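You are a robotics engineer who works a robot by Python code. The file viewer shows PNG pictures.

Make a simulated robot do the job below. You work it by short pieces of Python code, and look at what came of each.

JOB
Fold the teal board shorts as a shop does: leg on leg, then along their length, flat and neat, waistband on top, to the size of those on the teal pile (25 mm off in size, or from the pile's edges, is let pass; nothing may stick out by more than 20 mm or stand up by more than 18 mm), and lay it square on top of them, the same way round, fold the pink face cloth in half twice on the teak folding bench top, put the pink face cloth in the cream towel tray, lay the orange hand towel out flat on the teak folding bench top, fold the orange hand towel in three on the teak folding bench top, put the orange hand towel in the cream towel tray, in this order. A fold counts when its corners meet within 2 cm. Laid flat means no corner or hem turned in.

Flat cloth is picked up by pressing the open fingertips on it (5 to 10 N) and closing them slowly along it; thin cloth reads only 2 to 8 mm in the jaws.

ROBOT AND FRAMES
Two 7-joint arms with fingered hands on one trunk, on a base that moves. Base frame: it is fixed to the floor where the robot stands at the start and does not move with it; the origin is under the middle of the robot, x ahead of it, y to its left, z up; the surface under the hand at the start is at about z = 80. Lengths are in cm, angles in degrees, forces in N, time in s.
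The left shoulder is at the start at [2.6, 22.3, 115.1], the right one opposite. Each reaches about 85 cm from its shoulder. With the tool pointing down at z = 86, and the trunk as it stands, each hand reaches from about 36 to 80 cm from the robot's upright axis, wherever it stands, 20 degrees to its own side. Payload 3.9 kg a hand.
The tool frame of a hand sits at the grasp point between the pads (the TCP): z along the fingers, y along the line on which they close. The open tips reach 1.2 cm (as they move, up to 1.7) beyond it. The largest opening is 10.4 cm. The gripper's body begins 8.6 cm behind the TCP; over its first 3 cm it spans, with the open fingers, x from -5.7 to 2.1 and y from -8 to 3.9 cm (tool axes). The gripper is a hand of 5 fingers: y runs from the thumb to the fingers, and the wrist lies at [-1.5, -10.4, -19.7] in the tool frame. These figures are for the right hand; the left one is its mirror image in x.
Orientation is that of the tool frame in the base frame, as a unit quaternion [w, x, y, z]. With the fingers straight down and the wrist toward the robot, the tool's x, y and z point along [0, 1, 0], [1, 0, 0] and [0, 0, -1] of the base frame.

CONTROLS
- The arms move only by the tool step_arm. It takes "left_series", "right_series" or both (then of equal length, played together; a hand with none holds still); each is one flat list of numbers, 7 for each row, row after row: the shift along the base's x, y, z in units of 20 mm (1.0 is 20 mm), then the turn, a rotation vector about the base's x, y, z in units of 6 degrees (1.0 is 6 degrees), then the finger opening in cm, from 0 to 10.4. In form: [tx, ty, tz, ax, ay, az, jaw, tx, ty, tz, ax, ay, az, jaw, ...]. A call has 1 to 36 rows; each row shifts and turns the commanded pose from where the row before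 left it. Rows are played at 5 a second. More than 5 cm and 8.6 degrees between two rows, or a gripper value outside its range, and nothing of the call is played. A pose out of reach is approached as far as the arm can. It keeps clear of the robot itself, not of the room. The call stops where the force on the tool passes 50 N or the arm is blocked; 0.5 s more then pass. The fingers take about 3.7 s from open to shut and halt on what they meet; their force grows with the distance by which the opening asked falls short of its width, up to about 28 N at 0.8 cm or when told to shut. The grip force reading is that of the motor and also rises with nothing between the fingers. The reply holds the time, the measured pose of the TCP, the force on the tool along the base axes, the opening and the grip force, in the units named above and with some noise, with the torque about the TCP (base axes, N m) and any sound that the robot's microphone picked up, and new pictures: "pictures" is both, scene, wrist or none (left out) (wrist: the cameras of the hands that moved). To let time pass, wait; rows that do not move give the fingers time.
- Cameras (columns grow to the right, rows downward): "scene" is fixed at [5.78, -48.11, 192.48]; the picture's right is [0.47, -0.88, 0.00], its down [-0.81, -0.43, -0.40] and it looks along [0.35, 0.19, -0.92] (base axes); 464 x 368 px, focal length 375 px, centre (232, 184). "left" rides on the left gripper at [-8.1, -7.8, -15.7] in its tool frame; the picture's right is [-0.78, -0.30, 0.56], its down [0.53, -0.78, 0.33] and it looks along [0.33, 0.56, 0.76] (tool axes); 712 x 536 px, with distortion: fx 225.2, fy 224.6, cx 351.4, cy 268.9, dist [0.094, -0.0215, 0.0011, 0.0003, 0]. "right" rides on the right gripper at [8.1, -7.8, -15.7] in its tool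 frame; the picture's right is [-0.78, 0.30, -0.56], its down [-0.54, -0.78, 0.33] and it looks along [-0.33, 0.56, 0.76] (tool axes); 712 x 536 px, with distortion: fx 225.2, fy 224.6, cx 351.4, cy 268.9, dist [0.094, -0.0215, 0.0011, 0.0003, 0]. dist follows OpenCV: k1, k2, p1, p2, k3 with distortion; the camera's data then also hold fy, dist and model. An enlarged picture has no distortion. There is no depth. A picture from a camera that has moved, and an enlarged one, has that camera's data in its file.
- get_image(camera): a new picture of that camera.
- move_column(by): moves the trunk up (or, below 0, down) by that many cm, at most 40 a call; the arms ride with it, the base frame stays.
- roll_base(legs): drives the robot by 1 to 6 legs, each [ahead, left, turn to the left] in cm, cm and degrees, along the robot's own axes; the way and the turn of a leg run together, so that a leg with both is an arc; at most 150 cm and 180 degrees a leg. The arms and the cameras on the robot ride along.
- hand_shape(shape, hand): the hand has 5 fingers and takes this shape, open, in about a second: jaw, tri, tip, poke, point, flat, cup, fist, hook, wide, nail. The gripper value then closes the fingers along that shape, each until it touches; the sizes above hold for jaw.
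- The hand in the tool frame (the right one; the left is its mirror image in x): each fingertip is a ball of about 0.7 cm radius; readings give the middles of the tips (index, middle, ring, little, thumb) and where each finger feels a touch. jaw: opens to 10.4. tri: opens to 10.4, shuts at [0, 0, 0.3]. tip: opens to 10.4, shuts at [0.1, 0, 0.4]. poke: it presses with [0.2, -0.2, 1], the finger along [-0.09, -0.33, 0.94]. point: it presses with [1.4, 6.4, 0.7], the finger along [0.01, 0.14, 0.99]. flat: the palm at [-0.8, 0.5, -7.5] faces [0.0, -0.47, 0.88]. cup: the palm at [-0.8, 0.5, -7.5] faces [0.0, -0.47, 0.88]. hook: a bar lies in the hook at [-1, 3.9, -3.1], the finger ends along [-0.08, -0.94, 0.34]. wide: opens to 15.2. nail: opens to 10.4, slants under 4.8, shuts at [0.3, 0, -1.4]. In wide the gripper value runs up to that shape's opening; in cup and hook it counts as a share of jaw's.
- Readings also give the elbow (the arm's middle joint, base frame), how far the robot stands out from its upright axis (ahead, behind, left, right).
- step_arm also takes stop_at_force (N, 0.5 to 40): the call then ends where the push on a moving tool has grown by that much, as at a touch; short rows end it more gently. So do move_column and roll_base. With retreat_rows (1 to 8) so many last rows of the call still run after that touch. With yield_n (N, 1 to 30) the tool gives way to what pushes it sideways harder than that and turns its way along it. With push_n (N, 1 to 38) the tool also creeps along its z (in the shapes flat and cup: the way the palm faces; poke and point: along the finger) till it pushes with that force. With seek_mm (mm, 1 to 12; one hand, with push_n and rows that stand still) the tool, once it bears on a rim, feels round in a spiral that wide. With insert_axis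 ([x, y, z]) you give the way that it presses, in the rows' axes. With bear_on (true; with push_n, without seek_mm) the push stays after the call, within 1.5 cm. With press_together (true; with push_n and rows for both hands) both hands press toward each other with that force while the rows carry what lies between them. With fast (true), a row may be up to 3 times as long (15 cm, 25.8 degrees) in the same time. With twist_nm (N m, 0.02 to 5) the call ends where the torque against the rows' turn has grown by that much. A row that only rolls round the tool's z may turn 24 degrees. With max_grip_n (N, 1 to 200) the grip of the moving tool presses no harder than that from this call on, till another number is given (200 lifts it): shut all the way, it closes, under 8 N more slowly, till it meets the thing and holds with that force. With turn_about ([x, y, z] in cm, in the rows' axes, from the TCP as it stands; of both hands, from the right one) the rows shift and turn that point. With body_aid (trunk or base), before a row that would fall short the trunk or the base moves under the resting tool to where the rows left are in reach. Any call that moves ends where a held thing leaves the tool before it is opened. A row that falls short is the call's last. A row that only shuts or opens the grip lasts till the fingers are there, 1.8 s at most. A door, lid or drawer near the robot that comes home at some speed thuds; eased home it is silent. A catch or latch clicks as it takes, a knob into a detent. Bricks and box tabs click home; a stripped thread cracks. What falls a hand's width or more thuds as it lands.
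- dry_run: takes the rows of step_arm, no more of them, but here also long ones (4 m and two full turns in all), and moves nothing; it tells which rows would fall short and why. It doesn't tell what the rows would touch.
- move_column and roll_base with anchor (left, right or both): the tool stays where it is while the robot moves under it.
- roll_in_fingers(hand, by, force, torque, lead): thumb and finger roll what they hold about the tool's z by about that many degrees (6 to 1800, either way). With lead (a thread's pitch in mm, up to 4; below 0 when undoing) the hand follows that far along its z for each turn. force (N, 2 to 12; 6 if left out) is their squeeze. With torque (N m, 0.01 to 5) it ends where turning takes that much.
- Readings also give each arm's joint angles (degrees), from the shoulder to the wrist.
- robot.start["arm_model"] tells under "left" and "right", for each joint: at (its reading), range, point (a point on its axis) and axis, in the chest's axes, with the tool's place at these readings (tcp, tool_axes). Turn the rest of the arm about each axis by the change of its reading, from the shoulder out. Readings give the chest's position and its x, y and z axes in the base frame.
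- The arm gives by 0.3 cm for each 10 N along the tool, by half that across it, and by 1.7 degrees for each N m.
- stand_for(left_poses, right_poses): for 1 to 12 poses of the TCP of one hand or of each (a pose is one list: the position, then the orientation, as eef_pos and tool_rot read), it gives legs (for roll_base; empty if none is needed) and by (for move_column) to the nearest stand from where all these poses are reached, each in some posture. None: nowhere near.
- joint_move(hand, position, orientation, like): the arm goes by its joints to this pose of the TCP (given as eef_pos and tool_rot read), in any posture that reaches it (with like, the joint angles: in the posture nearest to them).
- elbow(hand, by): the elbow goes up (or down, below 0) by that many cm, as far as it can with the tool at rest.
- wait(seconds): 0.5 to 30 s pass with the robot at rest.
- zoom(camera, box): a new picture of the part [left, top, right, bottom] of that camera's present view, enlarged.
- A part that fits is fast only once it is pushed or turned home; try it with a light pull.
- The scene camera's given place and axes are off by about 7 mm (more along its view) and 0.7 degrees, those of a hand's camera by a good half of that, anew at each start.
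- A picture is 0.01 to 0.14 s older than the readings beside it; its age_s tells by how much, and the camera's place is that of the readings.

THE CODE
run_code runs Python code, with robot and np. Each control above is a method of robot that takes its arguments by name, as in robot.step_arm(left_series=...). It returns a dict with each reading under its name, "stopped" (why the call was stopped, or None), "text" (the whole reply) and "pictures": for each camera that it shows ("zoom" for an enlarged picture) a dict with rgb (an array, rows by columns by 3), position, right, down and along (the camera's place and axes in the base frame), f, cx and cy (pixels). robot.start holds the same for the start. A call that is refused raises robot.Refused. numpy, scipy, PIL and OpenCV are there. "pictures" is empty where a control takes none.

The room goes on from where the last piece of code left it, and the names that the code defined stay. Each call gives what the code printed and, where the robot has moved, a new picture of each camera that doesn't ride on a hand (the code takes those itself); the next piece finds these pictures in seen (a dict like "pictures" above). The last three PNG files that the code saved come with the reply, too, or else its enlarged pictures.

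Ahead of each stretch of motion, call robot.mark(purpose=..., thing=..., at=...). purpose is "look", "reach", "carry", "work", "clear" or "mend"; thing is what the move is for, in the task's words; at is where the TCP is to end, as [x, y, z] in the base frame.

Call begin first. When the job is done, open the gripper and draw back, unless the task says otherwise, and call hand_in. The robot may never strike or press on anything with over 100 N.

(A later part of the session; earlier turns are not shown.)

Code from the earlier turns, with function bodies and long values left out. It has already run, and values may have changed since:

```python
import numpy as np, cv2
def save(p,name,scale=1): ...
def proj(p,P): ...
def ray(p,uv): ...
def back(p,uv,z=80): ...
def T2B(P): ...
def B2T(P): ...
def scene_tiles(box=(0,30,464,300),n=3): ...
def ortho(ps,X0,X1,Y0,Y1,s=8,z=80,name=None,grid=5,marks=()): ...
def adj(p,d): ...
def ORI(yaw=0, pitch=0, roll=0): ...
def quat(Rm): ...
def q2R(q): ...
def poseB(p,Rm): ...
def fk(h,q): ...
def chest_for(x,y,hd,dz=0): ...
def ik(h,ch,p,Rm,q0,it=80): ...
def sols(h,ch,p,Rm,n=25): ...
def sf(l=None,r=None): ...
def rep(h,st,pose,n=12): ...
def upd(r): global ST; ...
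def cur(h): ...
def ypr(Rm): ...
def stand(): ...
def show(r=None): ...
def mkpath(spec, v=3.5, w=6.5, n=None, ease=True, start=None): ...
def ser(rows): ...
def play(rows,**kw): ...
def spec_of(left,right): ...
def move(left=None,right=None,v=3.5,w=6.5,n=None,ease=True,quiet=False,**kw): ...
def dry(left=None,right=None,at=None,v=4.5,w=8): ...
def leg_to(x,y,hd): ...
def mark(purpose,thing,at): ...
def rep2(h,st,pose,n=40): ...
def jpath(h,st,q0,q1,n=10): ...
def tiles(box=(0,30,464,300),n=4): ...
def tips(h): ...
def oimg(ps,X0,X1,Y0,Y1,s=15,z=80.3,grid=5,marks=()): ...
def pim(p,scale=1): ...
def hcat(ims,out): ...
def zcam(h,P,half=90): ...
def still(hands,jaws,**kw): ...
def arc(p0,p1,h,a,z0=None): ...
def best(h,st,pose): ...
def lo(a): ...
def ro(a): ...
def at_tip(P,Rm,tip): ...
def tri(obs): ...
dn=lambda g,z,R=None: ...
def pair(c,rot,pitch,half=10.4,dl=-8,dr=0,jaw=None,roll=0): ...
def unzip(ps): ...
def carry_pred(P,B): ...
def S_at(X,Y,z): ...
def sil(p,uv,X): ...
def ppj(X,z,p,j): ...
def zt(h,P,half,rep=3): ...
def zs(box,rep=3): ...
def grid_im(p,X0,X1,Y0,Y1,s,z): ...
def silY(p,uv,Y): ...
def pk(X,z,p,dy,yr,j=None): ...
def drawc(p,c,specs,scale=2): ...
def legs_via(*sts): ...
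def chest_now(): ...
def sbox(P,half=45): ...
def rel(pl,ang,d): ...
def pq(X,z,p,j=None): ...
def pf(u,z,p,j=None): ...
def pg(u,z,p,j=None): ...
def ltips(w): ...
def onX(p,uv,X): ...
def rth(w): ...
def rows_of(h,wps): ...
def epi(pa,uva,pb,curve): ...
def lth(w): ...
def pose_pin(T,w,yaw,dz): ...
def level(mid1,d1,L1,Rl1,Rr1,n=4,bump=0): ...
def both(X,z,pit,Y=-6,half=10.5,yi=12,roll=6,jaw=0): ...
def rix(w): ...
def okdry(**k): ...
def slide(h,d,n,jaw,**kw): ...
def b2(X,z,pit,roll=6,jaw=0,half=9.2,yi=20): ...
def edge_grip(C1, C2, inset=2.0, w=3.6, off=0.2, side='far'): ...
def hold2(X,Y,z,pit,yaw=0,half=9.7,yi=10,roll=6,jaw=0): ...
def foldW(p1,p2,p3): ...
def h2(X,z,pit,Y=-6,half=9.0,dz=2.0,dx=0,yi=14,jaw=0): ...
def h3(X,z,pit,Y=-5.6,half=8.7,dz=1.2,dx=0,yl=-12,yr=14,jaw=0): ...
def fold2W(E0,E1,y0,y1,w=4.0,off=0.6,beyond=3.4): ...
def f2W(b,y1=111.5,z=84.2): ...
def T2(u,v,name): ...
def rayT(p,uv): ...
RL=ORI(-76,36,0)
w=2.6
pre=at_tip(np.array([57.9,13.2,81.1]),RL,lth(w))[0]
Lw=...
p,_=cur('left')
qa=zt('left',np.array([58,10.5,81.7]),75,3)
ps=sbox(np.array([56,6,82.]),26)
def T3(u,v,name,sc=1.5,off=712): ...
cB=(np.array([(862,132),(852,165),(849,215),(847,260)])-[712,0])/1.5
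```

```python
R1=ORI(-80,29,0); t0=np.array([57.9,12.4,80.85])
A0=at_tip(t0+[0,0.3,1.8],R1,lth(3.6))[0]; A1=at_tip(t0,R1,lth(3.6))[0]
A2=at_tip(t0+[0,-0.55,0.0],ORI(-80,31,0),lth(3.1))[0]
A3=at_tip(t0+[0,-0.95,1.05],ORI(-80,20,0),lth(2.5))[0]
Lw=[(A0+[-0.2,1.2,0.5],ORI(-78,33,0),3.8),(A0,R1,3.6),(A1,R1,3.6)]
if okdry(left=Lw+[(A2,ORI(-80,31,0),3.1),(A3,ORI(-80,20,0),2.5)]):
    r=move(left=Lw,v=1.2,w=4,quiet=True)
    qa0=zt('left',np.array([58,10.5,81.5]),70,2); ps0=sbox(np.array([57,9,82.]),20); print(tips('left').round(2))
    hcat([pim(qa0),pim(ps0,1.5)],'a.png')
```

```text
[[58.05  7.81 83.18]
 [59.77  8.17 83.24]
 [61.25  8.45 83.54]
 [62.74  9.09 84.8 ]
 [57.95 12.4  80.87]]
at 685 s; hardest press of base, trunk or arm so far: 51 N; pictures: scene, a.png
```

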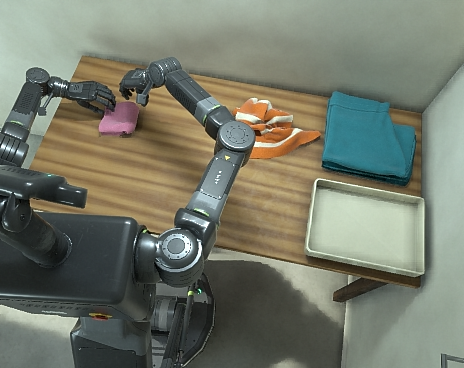

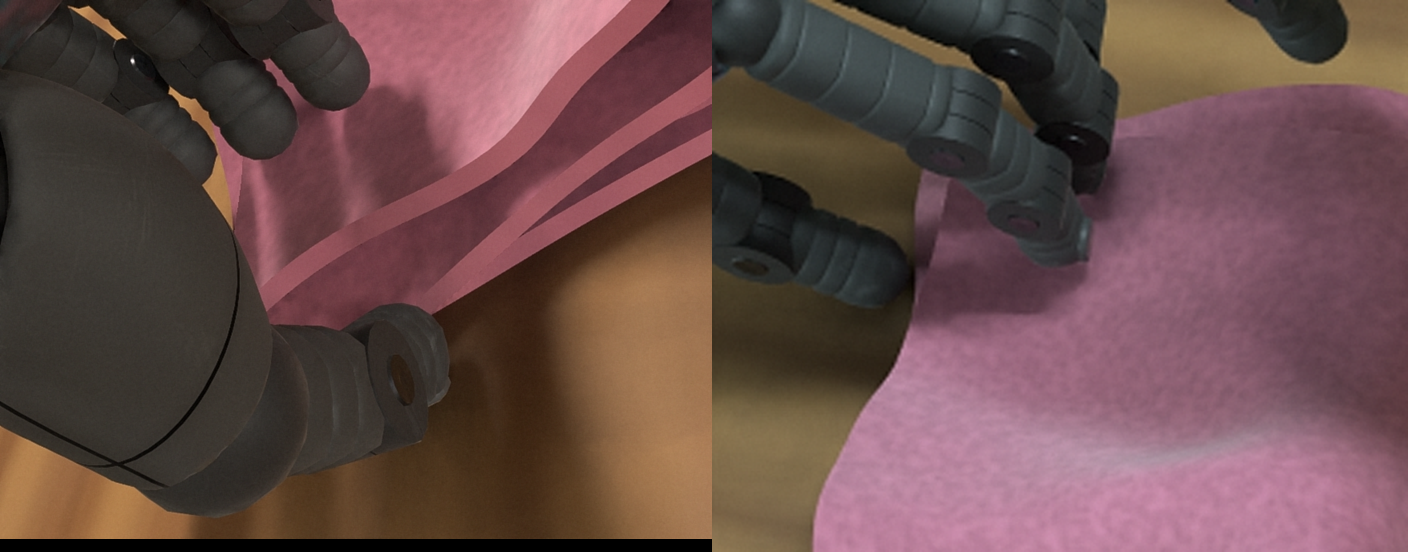

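```python
r=move(left=[(A2,ORI(-80,31,0),3.1),(A3,ORI(-80,20,0),2.5)],n=8,ease=False)
qa0=zt('left',np.array([58,10.5,81.5]),70,2); ps0=sbox(np.array([57,9,82.]),20); print(tips('left').round(2))
hcat([pim(qa0),pim(ps0,1.5)],'a.png')
```

```text
stopped: None
t 687.4 stand [  0.76 -11.91   8.4 ] chest z 115.69
left [58.24  9.63 82.88] ypr [-79.8  19.8  -0. ] w 2.62 gf 0.0 F [-0.  -0.1 -0.1] elb [ 27.  24. 101.] q [ 63  20 -43  38 102 -81 -88]
right [58.93 -2.08 90.96] ypr [74.9  7.9  3.2] w 4.06 gf 0.0 F [ 0.9 -0.  -0.2] elb [ 39. -39. 109.] q [ 81  21 -80  68 100 -50 -28]
[[58.08  7.48 83.14]
 [59.77  7.83 83.18]
 [61.31  8.22 83.57]
 [62.81  8.75 84.82]
 [57.95 11.49 81.98]]
at 687 s; hardest press of base, trunk or arm so far: 51 N; pictures: scene, a.png
```

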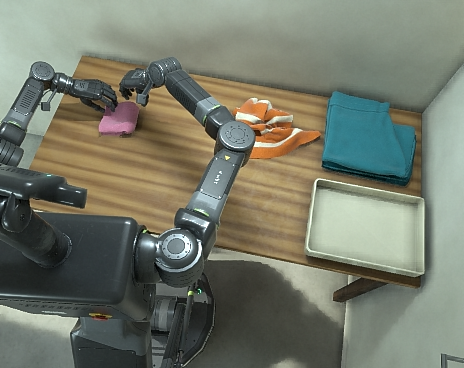

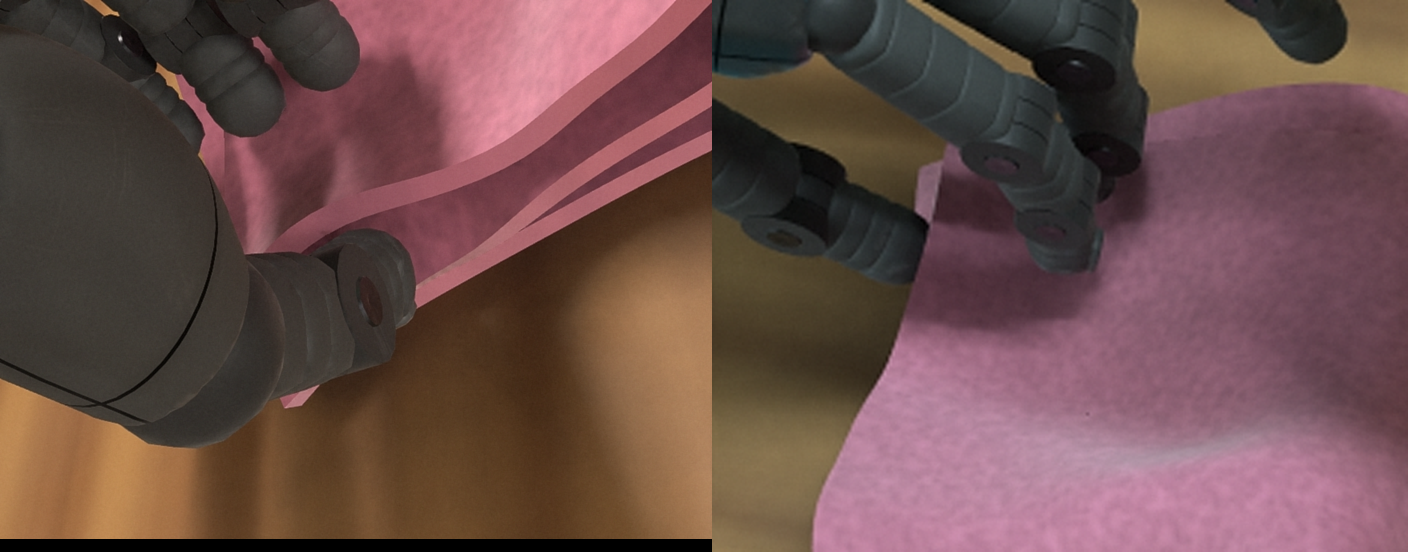

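```python
t1=np.array([57.7,12.25,81.12])
Ra=ORI(-80,22,0); Rb=ORI(-80,16,0); Rc=ORI(-80,21,0)
B0=at_tip(t1+[0,0.1,0.5],Ra,lth(3.4))[0]; B1=at_tip(t1,Rb,lth(3.4))[0]; B2=at_tip(t1+[0.2,-1.4,0.0],Rc,lth(2.1))[0]
r=move(left=[(B0,Ra,3.4),(B1,Rb,3.4)],n=6,ease=False,quiet=True); print(tips('left').round(2))
r=move(left=[(B2,Rc,2.1)],n=5,ease=False)
qa0=zt('left',np.array([58,10.5,81.5]),70,2); ps0=sbox(np.array([57,9,82.]),20); print(tips('left').round(2))
hcat([pim(qa0),pim(ps0,1.5)],'a.png')
```

```text
[[57.93  7.44 82.38]
 [59.58  7.67 82.31]
 [61.09  7.97 82.74]
 [62.79  8.44 84.03]
 [57.7  12.24 81.05]]
stopped: None
t 690.6 stand [  0.76 -11.91   8.4 ] chest z 115.69
left [58.13  9.29 82.12] ypr [-79.8  20.6   0.3] w 1.92 gf 4.8 F [0.2 0.3 1.4] elb [ 26.  24. 101.] q [ 62  19 -42  38 102 -80 -89]
right [58.93 -2.1  90.96] ypr [74.9  7.9  3.2] w 4.06 gf 0.1 F [0.9 0.2 0.1] elb [ 39. -39. 109.] q [ 81  21 -80  68 100 -50 -28]
[[57.76  7.76 82.34]
 [59.42  7.89 82.45]
 [61.06  8.51 82.63]
 [62.53  9.12 83.8 ]
 [57.87  9.89 81.84]]
at 691 s; hardest press of base, trunk or arm so far: 51 N; pictures: scene, a.png
```

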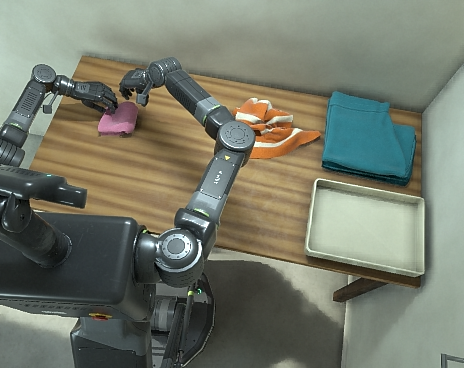

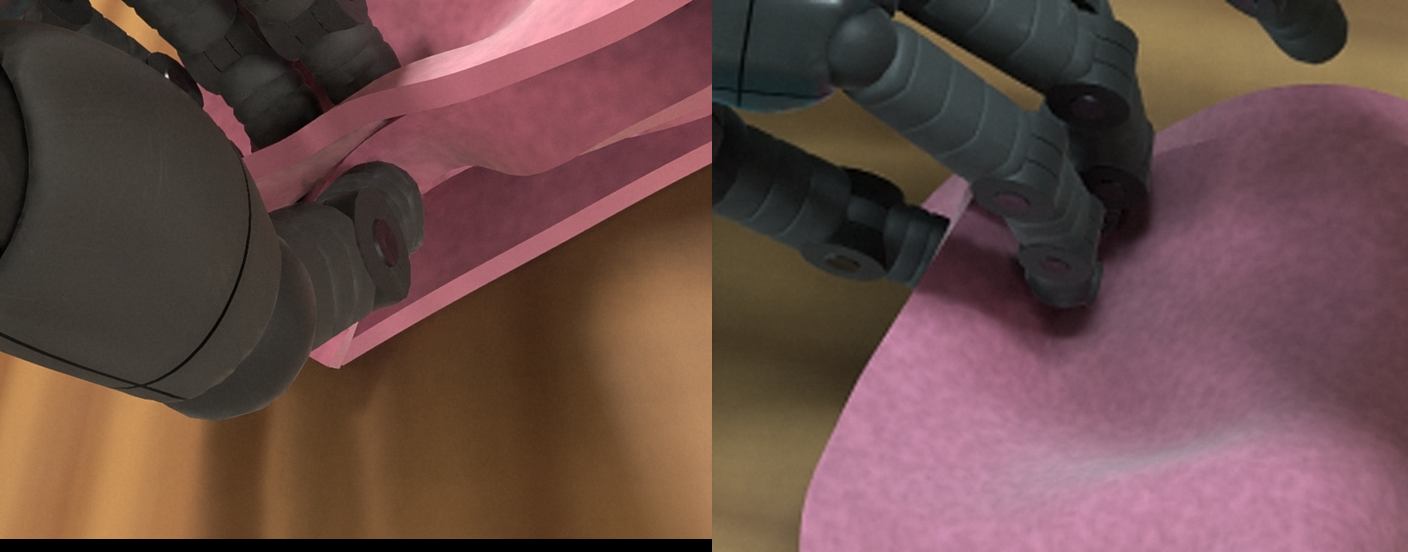

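```python
p,Rm=cur('left')
r=move(left=[(p+[0,0.1,0.25],Rm,1.2),(p+[0,0.1,0.35],Rm,0)],n=4,ease=False,quiet=True,max_grip_n=11)
r=still(['left'],[0,0])
r=move(left=[(p+[0,-0.5,3.2],ORI(-78,30,0),0)],n=6)
qa=zt('left',np.array([58,9.5,82.5]),105,3); ps=sbox(np.array([56,6,82.]),26); print(tips('left').round(2))
hcat([pim(qa),pim(ps,1.5)],'a.png')
```

```text
stopped: None
t 694.5 stand [  0.76 -11.91   8.4 ] chest z 115.69
left [58.18  8.8  85.28] ypr [-78.1  30.4  -0. ] w 0.9 gf 10.7 F [ 0.2 -0.1  0.2] elb [ 25.  24. 100.] q [ 60  20 -36  40 108 -81 -89]
right [58.94 -2.09 90.95] ypr [74.9  7.9  3.2] w 4.06 gf 0.0 F [0.9 0.3 0. ] elb [ 39. -39. 109.] q [ 81  21 -80  68 100 -50 -28]
[[57.92  7.39 85.62]
 [59.48  7.77 85.52]
 [60.92  8.72 85.62]
 [62.44  9.51 86.76]
 [58.12  9.31 84.89]]
at 694 s; hardest press of base, trunk or arm so far: 51 N; pictures: scene, a.png
```

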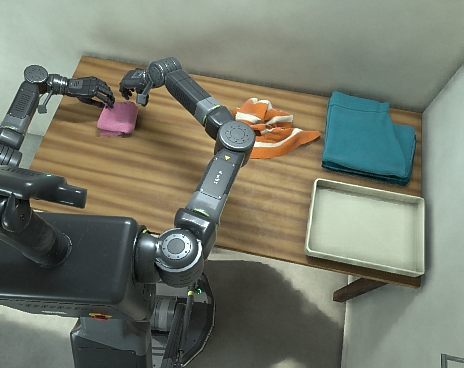

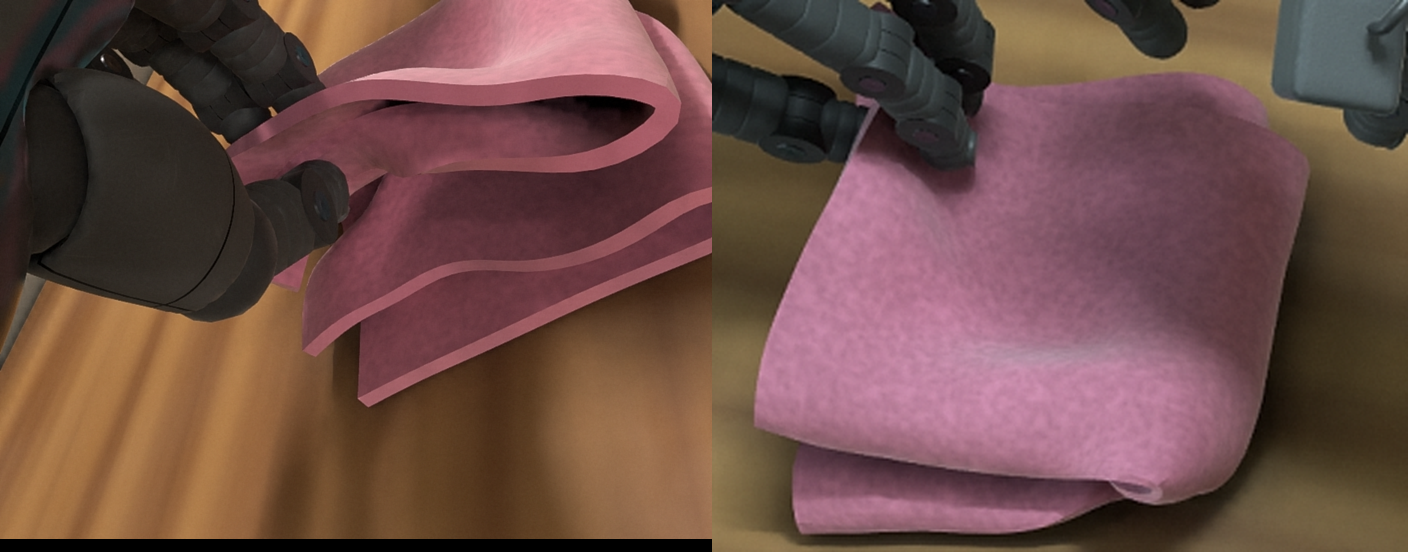

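```python
print('AL',B2T(back(qa,(358,399),80.5)[0]),B2T(back(qa,(712,237),80.5)[0]))
print('BL',[B2T(back(qa,(303,348),z)[0]).round(2) for z in (80.5,81,81.5,82,82.5)])
print('BR',[B2T(back(qa,(290,290),z)[0]).round(2) for z in (82.5,83,83.5,84)])
qz=zt('left',np.array([60,10,81.5]),45,4); qb=zt('right',np.array([59,9,82]),70,3); hcat([pim(qz),pim(qb)],'a.png')
```

```text
AL [59.46 11.38 80.5 ] [50.5   9.64 80.5 ]
BL [array([61.68,  9.42, 80.5 ]), array([61.18,  9.84, 81.  ]), array([60.68, 10.26, 81.5 ]), array([60.19, 10.68, 82.  ]), array([59.69, 11.09, 82.5 ])]
BR [array([60.57,  9.15, 82.5 ]), array([60.03,  9.65, 83.  ]), array([59.5 , 10.14, 83.5 ]), array([58.97, 10.64, 84.  ])]
at 694 s; hardest press of base, trunk or arm so far: 51 N; pictures: a.png
```

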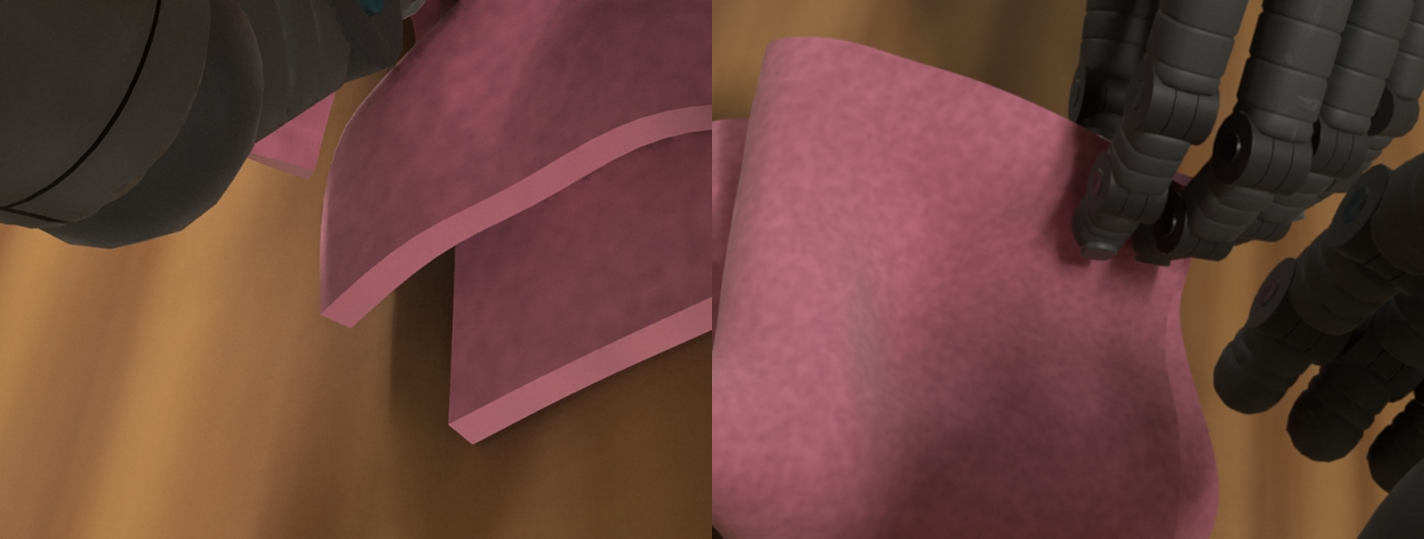

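```python
p,Rm=cur('left')
r=move(left=[(p,ORI(-66,41,0),0)],w=5,quiet=True)
qy=zt('left',np.array([60,10,81.5]),45,4); hcat([pim(qy)],'a.png'); print(B2T(qz['position']),B2T(qy['position']))
```

```text
[47.29 21.45 94.92] [44.21 20.26 92.15]
at 696 s; hardest press of base, trunk or arm so far: 51 N; pictures: scene, a.png
```

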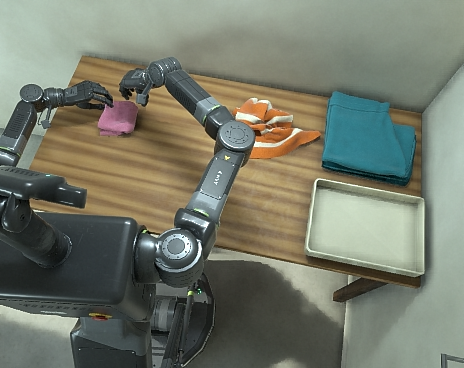

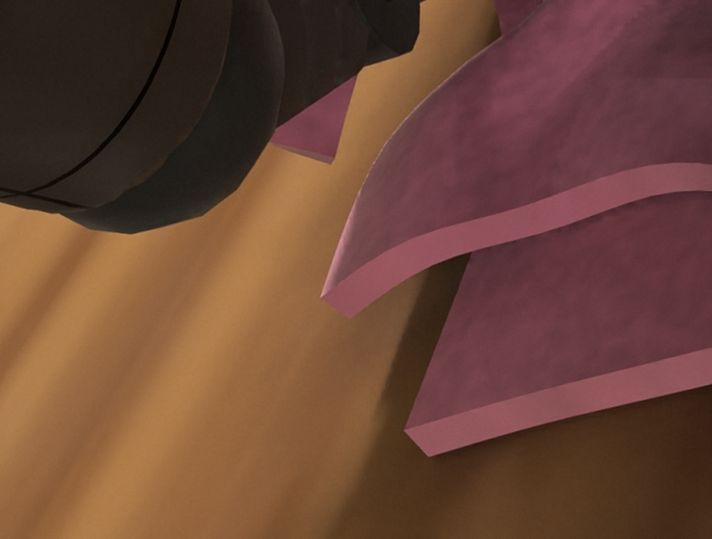

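```python
for n_,u,v in [('AL top',(449,424),(404,431)),('AL bot',(473,444),(429,457)),('BL top',(321,315),(321,295)),('BL bot',(350,328),(352,319))]:
    print(n_,tri([(qz,u),(qy,v)]))
ps=sbox(np.array([56,6,82.]),26); qa=zt('left',np.array([55,9.5,83]),125,2)
hcat([pim(qa),pim(ps,1.5)],'a.png')
```

```text
AL top (array([59.19, 11.56, 80.83]), [2.9, 2.6])
AL bot (array([59.2 , 11.55, 80.39]), [3.1, 2.9])
BL top (array([60.63, 10.35, 81.56]), [4.0, 3.7])
BL bot (array([60.63, 10.24, 81.05]), [2.0, 1.8])
at 696 s; hardest press of base, trunk or arm so far: 51 N; pictures: a.png
```

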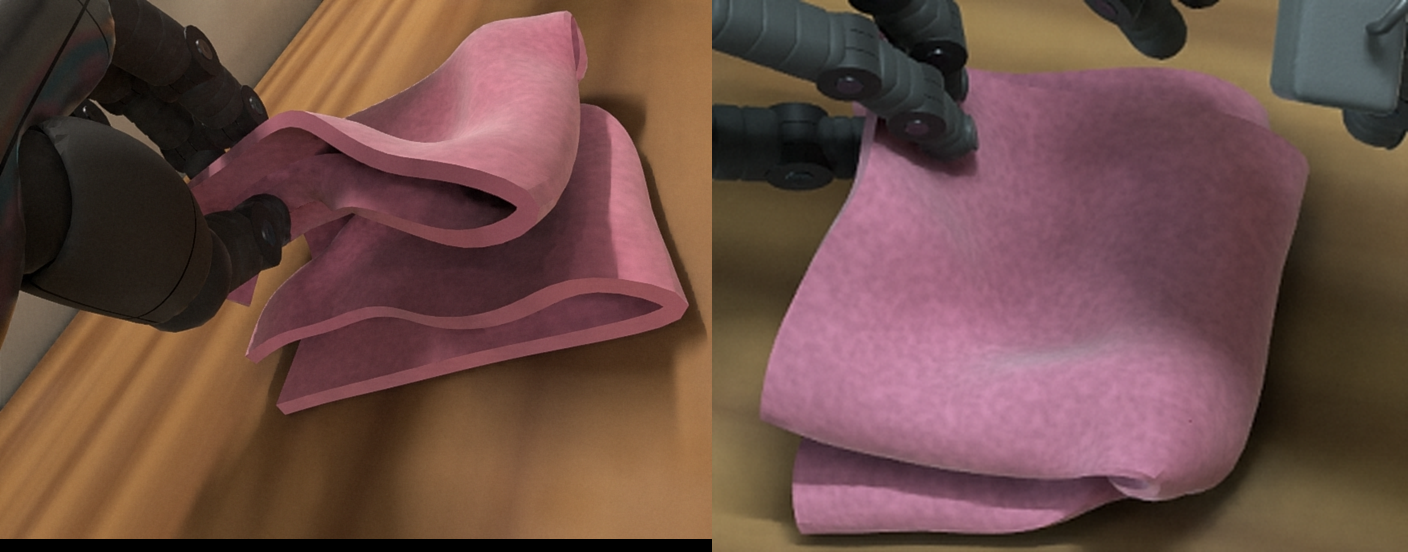

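```python
Rw=[(np.array([56,-24,91]),ORI(70,8,3),4.0)]
Lw=[(np.array([58.8,4.5,90]),ORI(-72,28,0),0),(np.array([59.9,-2,91.3]),ORI(-77,14,0),0),(np.array([60.7,-7.6,87]),ORI(-79,2,0),0),(np.array([61.1,-10.3,82.7]),ORI(-79,-6,0),0)]
mark('mend','pink face cloth',Lw[-1][0])
if okdry(right=Rw):
    r=move(right=Rw,v=4,quiet=True)
if okdry(left=Lw):
    r=move(left=Lw,v=2.2)
qa=zt('left',np.array([58,-4,81]),200,2); ps=sbox(np.array([56,0,82.]),45); qb=zt('right',np.array([58,-6,82]),110,2)
hcat([pim(qa),pim(qb)],'a.png'); hcat([pim(ps,2)],'b.png')
```

```text
stopped: None
t 702.3 stand [  0.76 -11.91   8.4 ] chest z 115.65
left [ 61.12 -10.19  82.6 ] ypr [-79.2  -5.9  -0.1] w 0.74 gf 11.1 F [-0.1 -0.3  0.2] elb [ 32.   7. 108.] q [ 78 -11 -68  19  91 -69 -66]
right [ 56.03 -24.18  90.99] ypr [69.7  8.3  3.1] w 4.03 gf 0.1 F [ 1.2  0.4 -0.4] elb [ 30. -56. 110.] q [ 75  55 -76  90 107 -52 -36]
at 702 s; hardest press of base, trunk or arm so far: 51 N; pictures: scene, a.png, b.png
```

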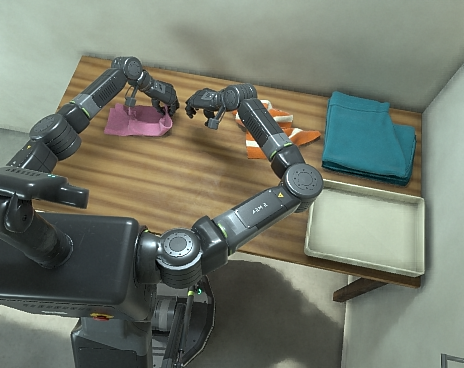

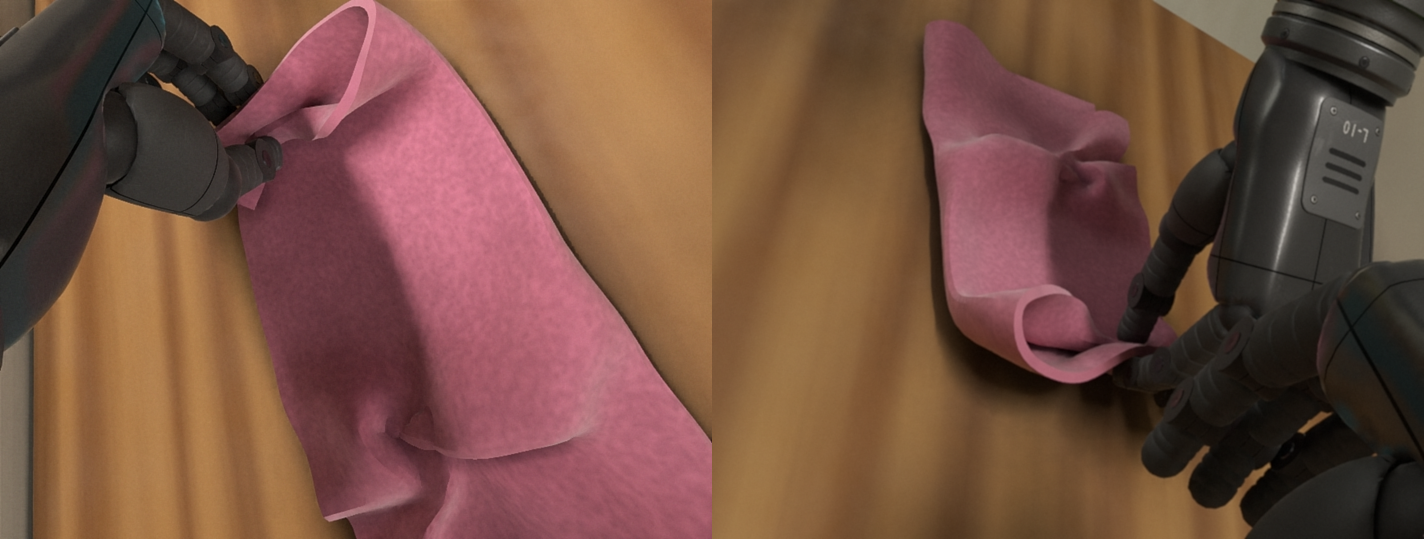

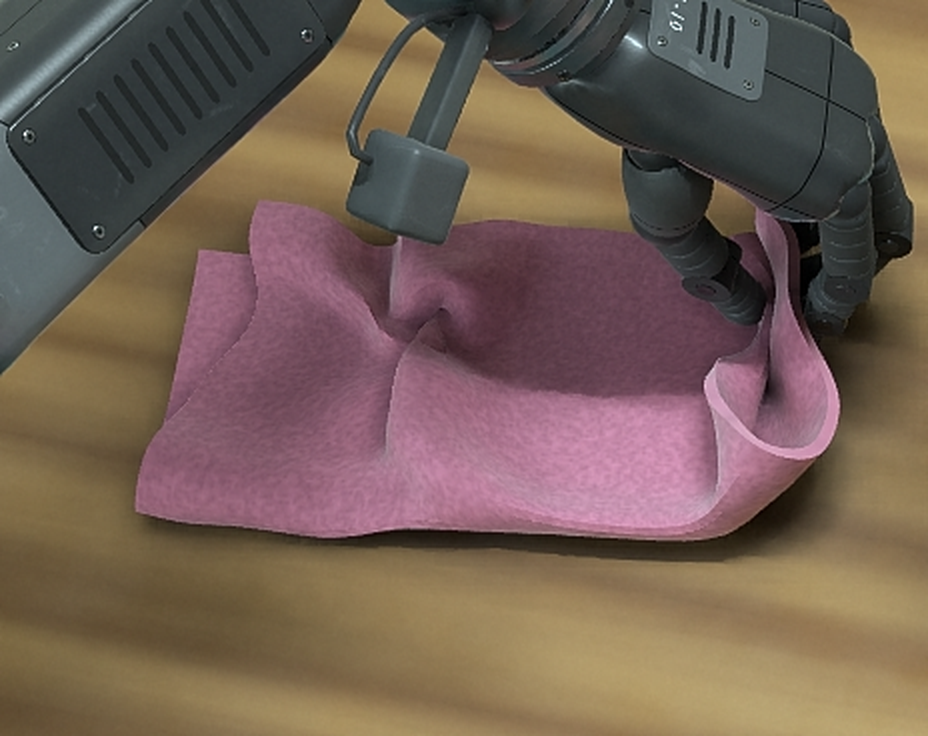

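```python
p,Rm=cur('left')
r=move(left=[(p+[0,0.1,0.2],Rm,2.0),(p+[-0.1,0.6,0.9],ORI(-79,-2,0),4.2)],n=6,ease=False,quiet=True)
Lw=[(p+[-0.5,2,5],ORI(-76,4,0),4.2),(np.array([56,9,88]),ORI(-50,14,0),3.6),(np.array([54.5,16.5,87]),ORI(-48,30,0),3.2)]
if okdry(left=Lw): r=move(left=Lw,v=3.2,w=7)
qa=zt('left',np.array([56,8,81]),85,3); ps=sbox(np.array([56,-1,82.]),42); qb=zt('right',np.array([58,-8,82]),90,2)
hcat([pim(qa),pim(qb)],'a.png'); hcat([oimg([ps],44,70,-18,16,s=26,grid=2)],'b.png')
```

```text
stopped: None
t 707.6 stand [  0.76 -11.91   8.4 ] chest z 115.71
left [54.51 16.37 87.02] ypr [-48.1  30.1   0.2] w 3.3 gf 0.0 F [-0.1  0.3  0.1] elb [ 13.  37. 102.] q [ 51  52 -56  82 123 -37 -65]
right [ 55.99 -24.08  91.05] ypr [69.7  8.3  3.1] w 4.03 gf 0.2 F [ 1.1 -0.  -0.3] elb [ 30. -56. 110.] q [ 75  55 -76  90 107 -52 -37]
at 708 s; hardest press of base, trunk or arm so far: 51 N; pictures: scene, a.png, b.png
```

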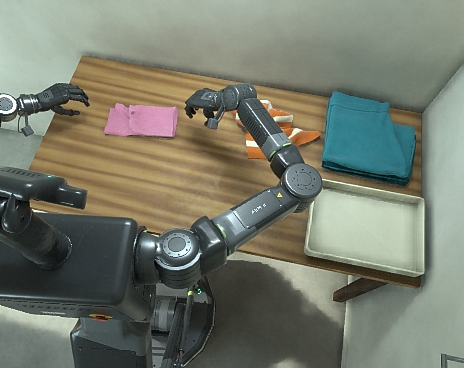

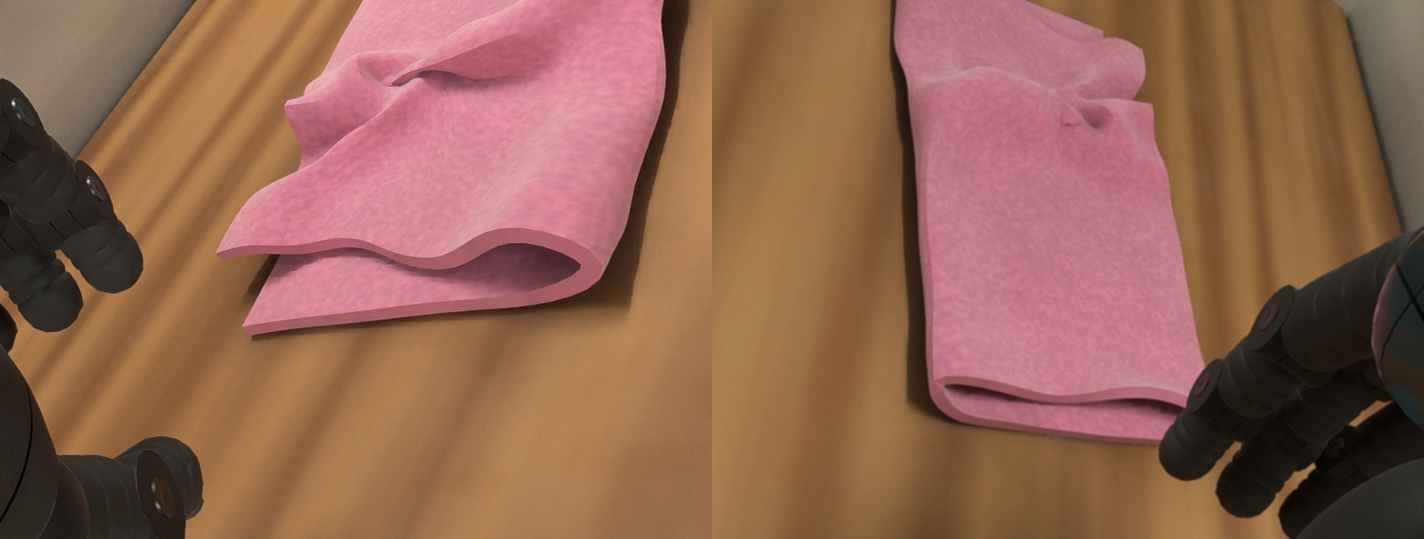

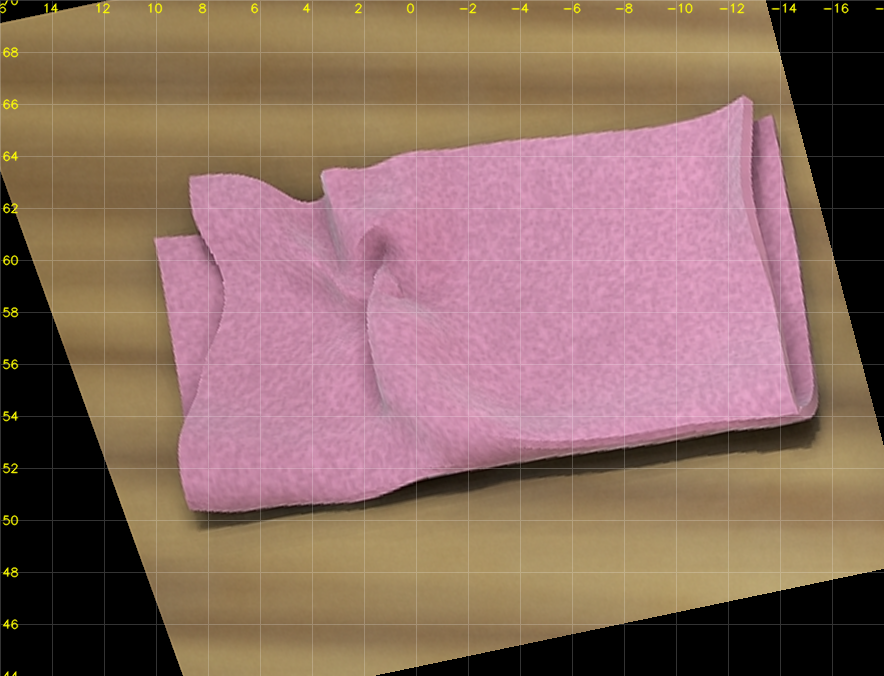

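```python
uv=lambda X,Y: proj(ps,T2B(np.array([X,Y,80.3])))
print('BL',tri([(qa,(217,252)),(ps,uv(63.25,8.7))]),'AL',tri([(qa,(243,326)),(ps,uv(60.85,10.05))]))
cv=[uv(*a) for a in [(50.4,8.7),(51.5,9.0),(53,9.15),(54.5,8.6),(56,8.0),(58,7.4),(59.5,7.45),(61,8.1),(62.2,8.6)]]
for u in [(290,245),(340,239),(390,250),(435,258),(480,233),(525,228),(570,240),(598,256)]: print(u,epi(qa,np.array(u),ps,cv))
Rw=[(np.array([59,-15,87]),ORI(90,5,3),4.0),(np.array([60.2,-12.05,84.5]),ORI(98.4,5,3),4.0)]
RL=ORI(-55,30,0); Lw=[(at_tip(np.array([52.0,10,86]),RL,lth(4.5))[0],RL,4.0),(at_tip(np.array([52.3,6.6,84.3]),RL,lth(4.5))[0],RL,4.5)]
if okdry(left=Lw,right=Rw):
    mark('mend','pink face cloth',Lw[-1][0])
    r=move(left=Lw,right=Rw,v=3,w=7)
qb=zt('right',np.array([60,-13,81]),130,2)
hcat([oimg([qb],50,70,-20,-6,s=36,grid=1),oimg([ps],50,70,-20,-6,s=36,grid=1)],'a.png')
```

```text
BL (array([62.12,  7.81, 81.75]), [6.4, 3.3]) AL (array([60.53,  9.8 , 80.54]), [5.7, 2.7])
(290, 245) (array([59.41,  7.19, 81.22]), [0.3, 0.1], array([105., 135.]))
(340, 239) (array([57.59,  6.98, 81.16]), [0.2, 0.2], array([ 99., 160.]))
(390, 250) (array([55.5 ,  7.55, 81.22]), [0.4, 0.3], array([ 80., 185.]))
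(435, 258) (array([53.73,  8.08, 81.45]), [0.3, 0.2], array([ 61., 205.]))
(480, 233) (array([52.01,  8.1 , 82.3 ]), [0.1, 0.1], array([ 47., 221.]))
(525, 228) (array([50.92,  8.03, 82.3 ]), [0.1, 0.1], array([ 43., 236.]))
(570, 240) (array([50.1 ,  8.04, 81.87]), [0.6, 0.1], array([ 40., 251.]))
(598, 256) (array([49.74,  8.1 , 81.42]), [4.2, 1.2], array([ 39., 258.]))
stopped: None
t 710.0 stand [  0.76 -11.91   8.4 ] chest z 115.63
left [53.78  4.57 86.03] ypr [-55.1  30.    0.4] w 4.42 gf 0.1 F [-0.1  0.1  0.2] elb [ 17.  35. 101.] q [ 55  44 -65  88 112 -30 -54]
right [ 60.2  -12.    84.48] ypr [98.6  5.   2.8] w 4.03 gf 0.0 F [1.1 0.1 0.1] elb [ 38. -38. 106.] q [ 75  20 -74  46 112 -72 -73]
at 710 s; hardest press of base, trunk or arm so far: 51 N; pictures: scene, a.png
```

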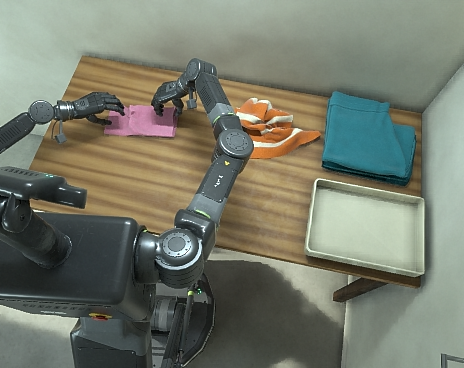

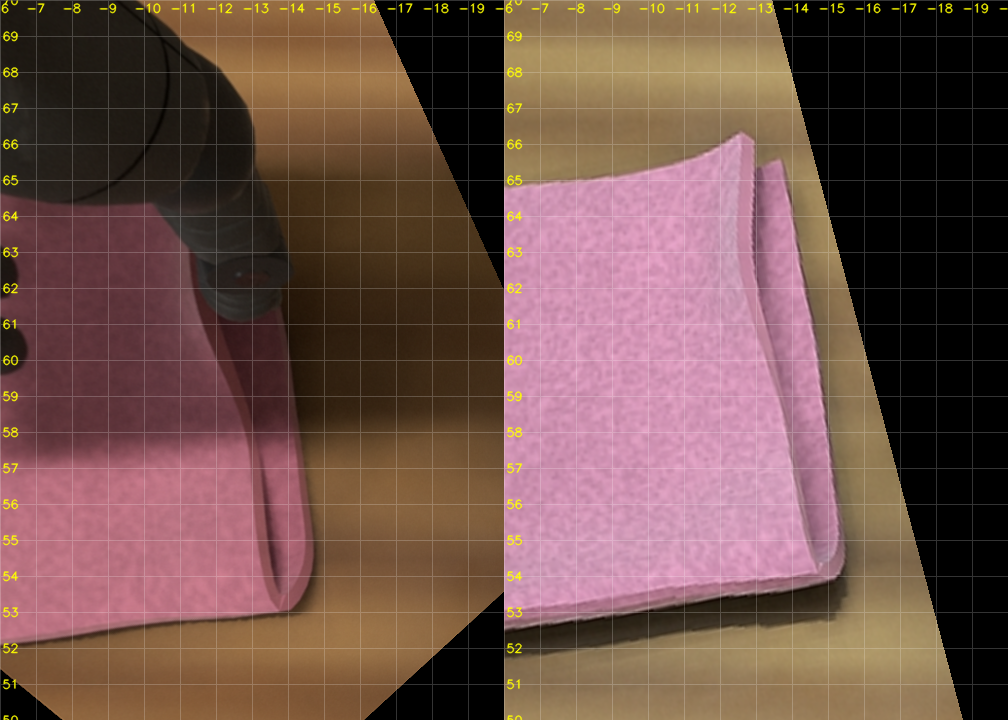

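```python
r=move(right=[(np.array([60.2,-12.1,81.85]),ORI(98.4,5,3),4.0)],v=1.5,quiet=True)
r=still(['right'],[4.0]*3,push_n=6,bear_on=True); print(tips('right').round(1))
T=lambda P: (at_tip(np.array(P,float),RL,lth(4.5))[0],RL,4.5)
mark('mend','pink face cloth',T([49.9,6.6,82.1])[0])
r=move(left=[T([52.1,6.9,82.2])],n=4,quiet=True)
r=move(left=[T([49.9,6.6,82.05])],n=6)
qa0=zt('left',np.array([55,8,81]),130,2); ps=sbox(np.array([56,-1,82.]),42)
hcat([pim(qa0),oimg([ps],44,70,-18,16,s=22,grid=2)],'a.png'); print(tips('left').round(1))
```

```text
[[ 59.2  -9.3  81.4]
 [ 60.9  -9.1  81.5]
 [ 62.6  -8.9  81.6]
 [ 64.1  -8.4  82.8]
 [ 60.6 -14.7  81. ]]
stopped: None
t 715.2 stand [  0.76 -11.91   8.4 ] chest z 115.77
left [51.35  4.55 83.82] ypr [-54.8  30.2  -0.1] w 4.42 gf 0.2 F [ 0.1 -0.  -0.2] elb [ 15.  35. 100.] q [ 51  46 -65  91 113 -27 -57]
right [ 60.25 -11.94  81.54] ypr [98.5  5.1  3.2] w 4.06 gf 0.1 F [ 0.9 -0.6  5.1] elb [ 38. -37. 106.] q [ 74  17 -76  40 114 -71 -78]
[[52.5  1.9 85. ]
 [53.9  2.9 85. ]
 [55.1  4.  85.2]
 [56.2  5.3 86.5]
 [50.   6.5 82. ]]
at 715 s; hardest press of base, trunk or arm so far: 51 N; pictures: scene, a.png
```

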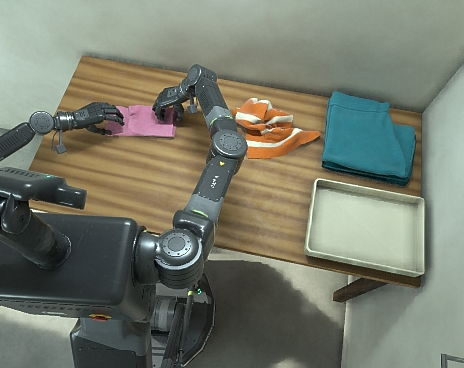

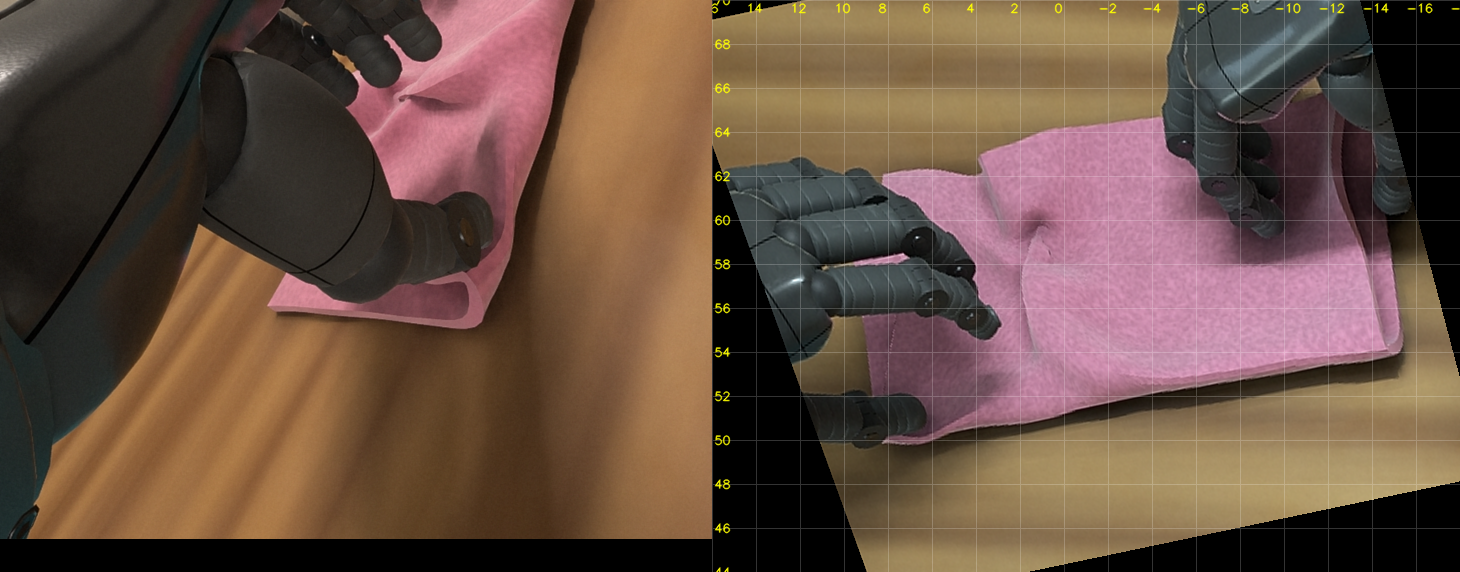

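```python
r=move(left=[T([50.0,6.6,83.4]),T([51.6,6.9,83.2]),T([51.6,7.0,82.0])],v=1.0,quiet=True)
ps1=sbox(np.array([56,-1,82.]),42)
r=move(left=[T([49.9,6.9,81.85])],n=5,quiet=True)
r=still(['left'],[4.5]*3,push_n=4); print(tips('left')[4])
ps2=sbox(np.array([56,-1,82.]),42)
Lw=[T([49.8,7.2,83.5]),(np.array([54.5,14,86]),ORI(-58,34,0),3.6)]
r=move(left=Lw,v=2.5)
qa=zt('left',np.array([56,8,81]),90,3); ps=sbox(np.array([56,-1,82.]),42)
hcat([oimg([p_],44,68,-2,14,s=22,grid=2) for p_ in (ps1,ps2,ps)]+[pim(qa)],'a.png')
```

```text
[50.07  6.64 81.41]
stopped: None
t 721.6 stand [  0.76 -11.91   8.4 ] chest z 115.82
left [54.49 14.02 86.  ] ypr [-57.9  33.7  -0.1] w 3.62 gf 0.0 F [-0.4 -0.1  0.3] elb [ 15.  35. 100.] q [ 49  45 -51  73 128 -49 -78]
right [ 60.24 -11.91  81.53] ypr [98.6  5.2  3. ] w 4.13 gf 0.0 F [ 0.4 -0.2  5.8] elb [ 38. -37. 106.] q [ 74  17 -76  40 114 -71 -78]
at 722 s; hardest press of base, trunk or arm so far: 51 N; pictures: scene, a.png
```

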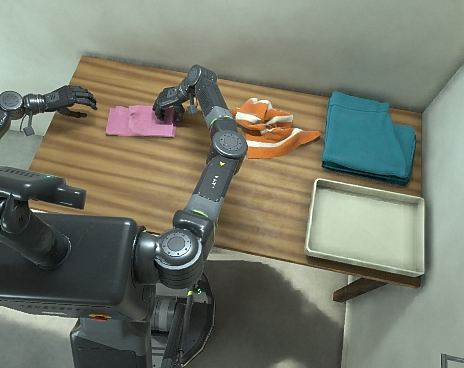

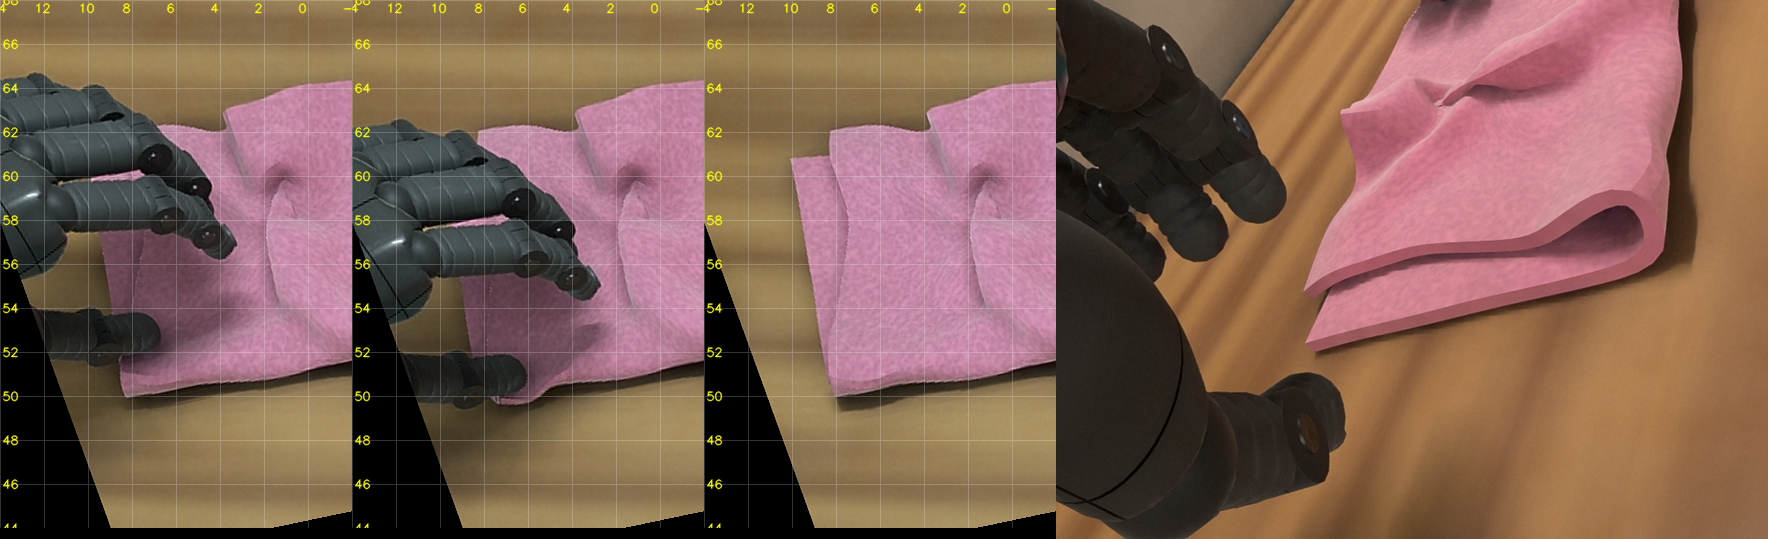

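```python
RL=ORI(-80,4.5,0); w=3.4; t0=np.array([58.3,8.8,81.35])
P0=at_tip(t0,RL,lth(w))[0]
Lw=[(P0+[-0.5,1.5,3.5],ORI(-74,12,0),w),(P0+[0,0,1.5],RL,w),(P0+[0,0,0.2],RL,w)]
if okdry(left=Lw):
    mark('mend','pink face cloth',P0)
    r=move(left=Lw,v=2,w=7,quiet=True)
    r=still(['left'],[w]*3,push_n=3); print(tips('left').round(2))
    qa0=zt('left',np.array([58.5,7.5,81]),80,2); ps0=sbox(np.array([58,7,82.]),20)
    hcat([pim(qa0),pim(ps0,1.5)],'a.png')
```

```text
[[58.56  3.76 81.53]
 [60.3   3.98 81.49]
 [61.85  4.17 81.91]
 [63.41  4.44 83.14]
 [58.31  8.69 81.17]]
at 726 s; hardest press of base, trunk or arm so far: 51 N; pictures: scene, a.png
```

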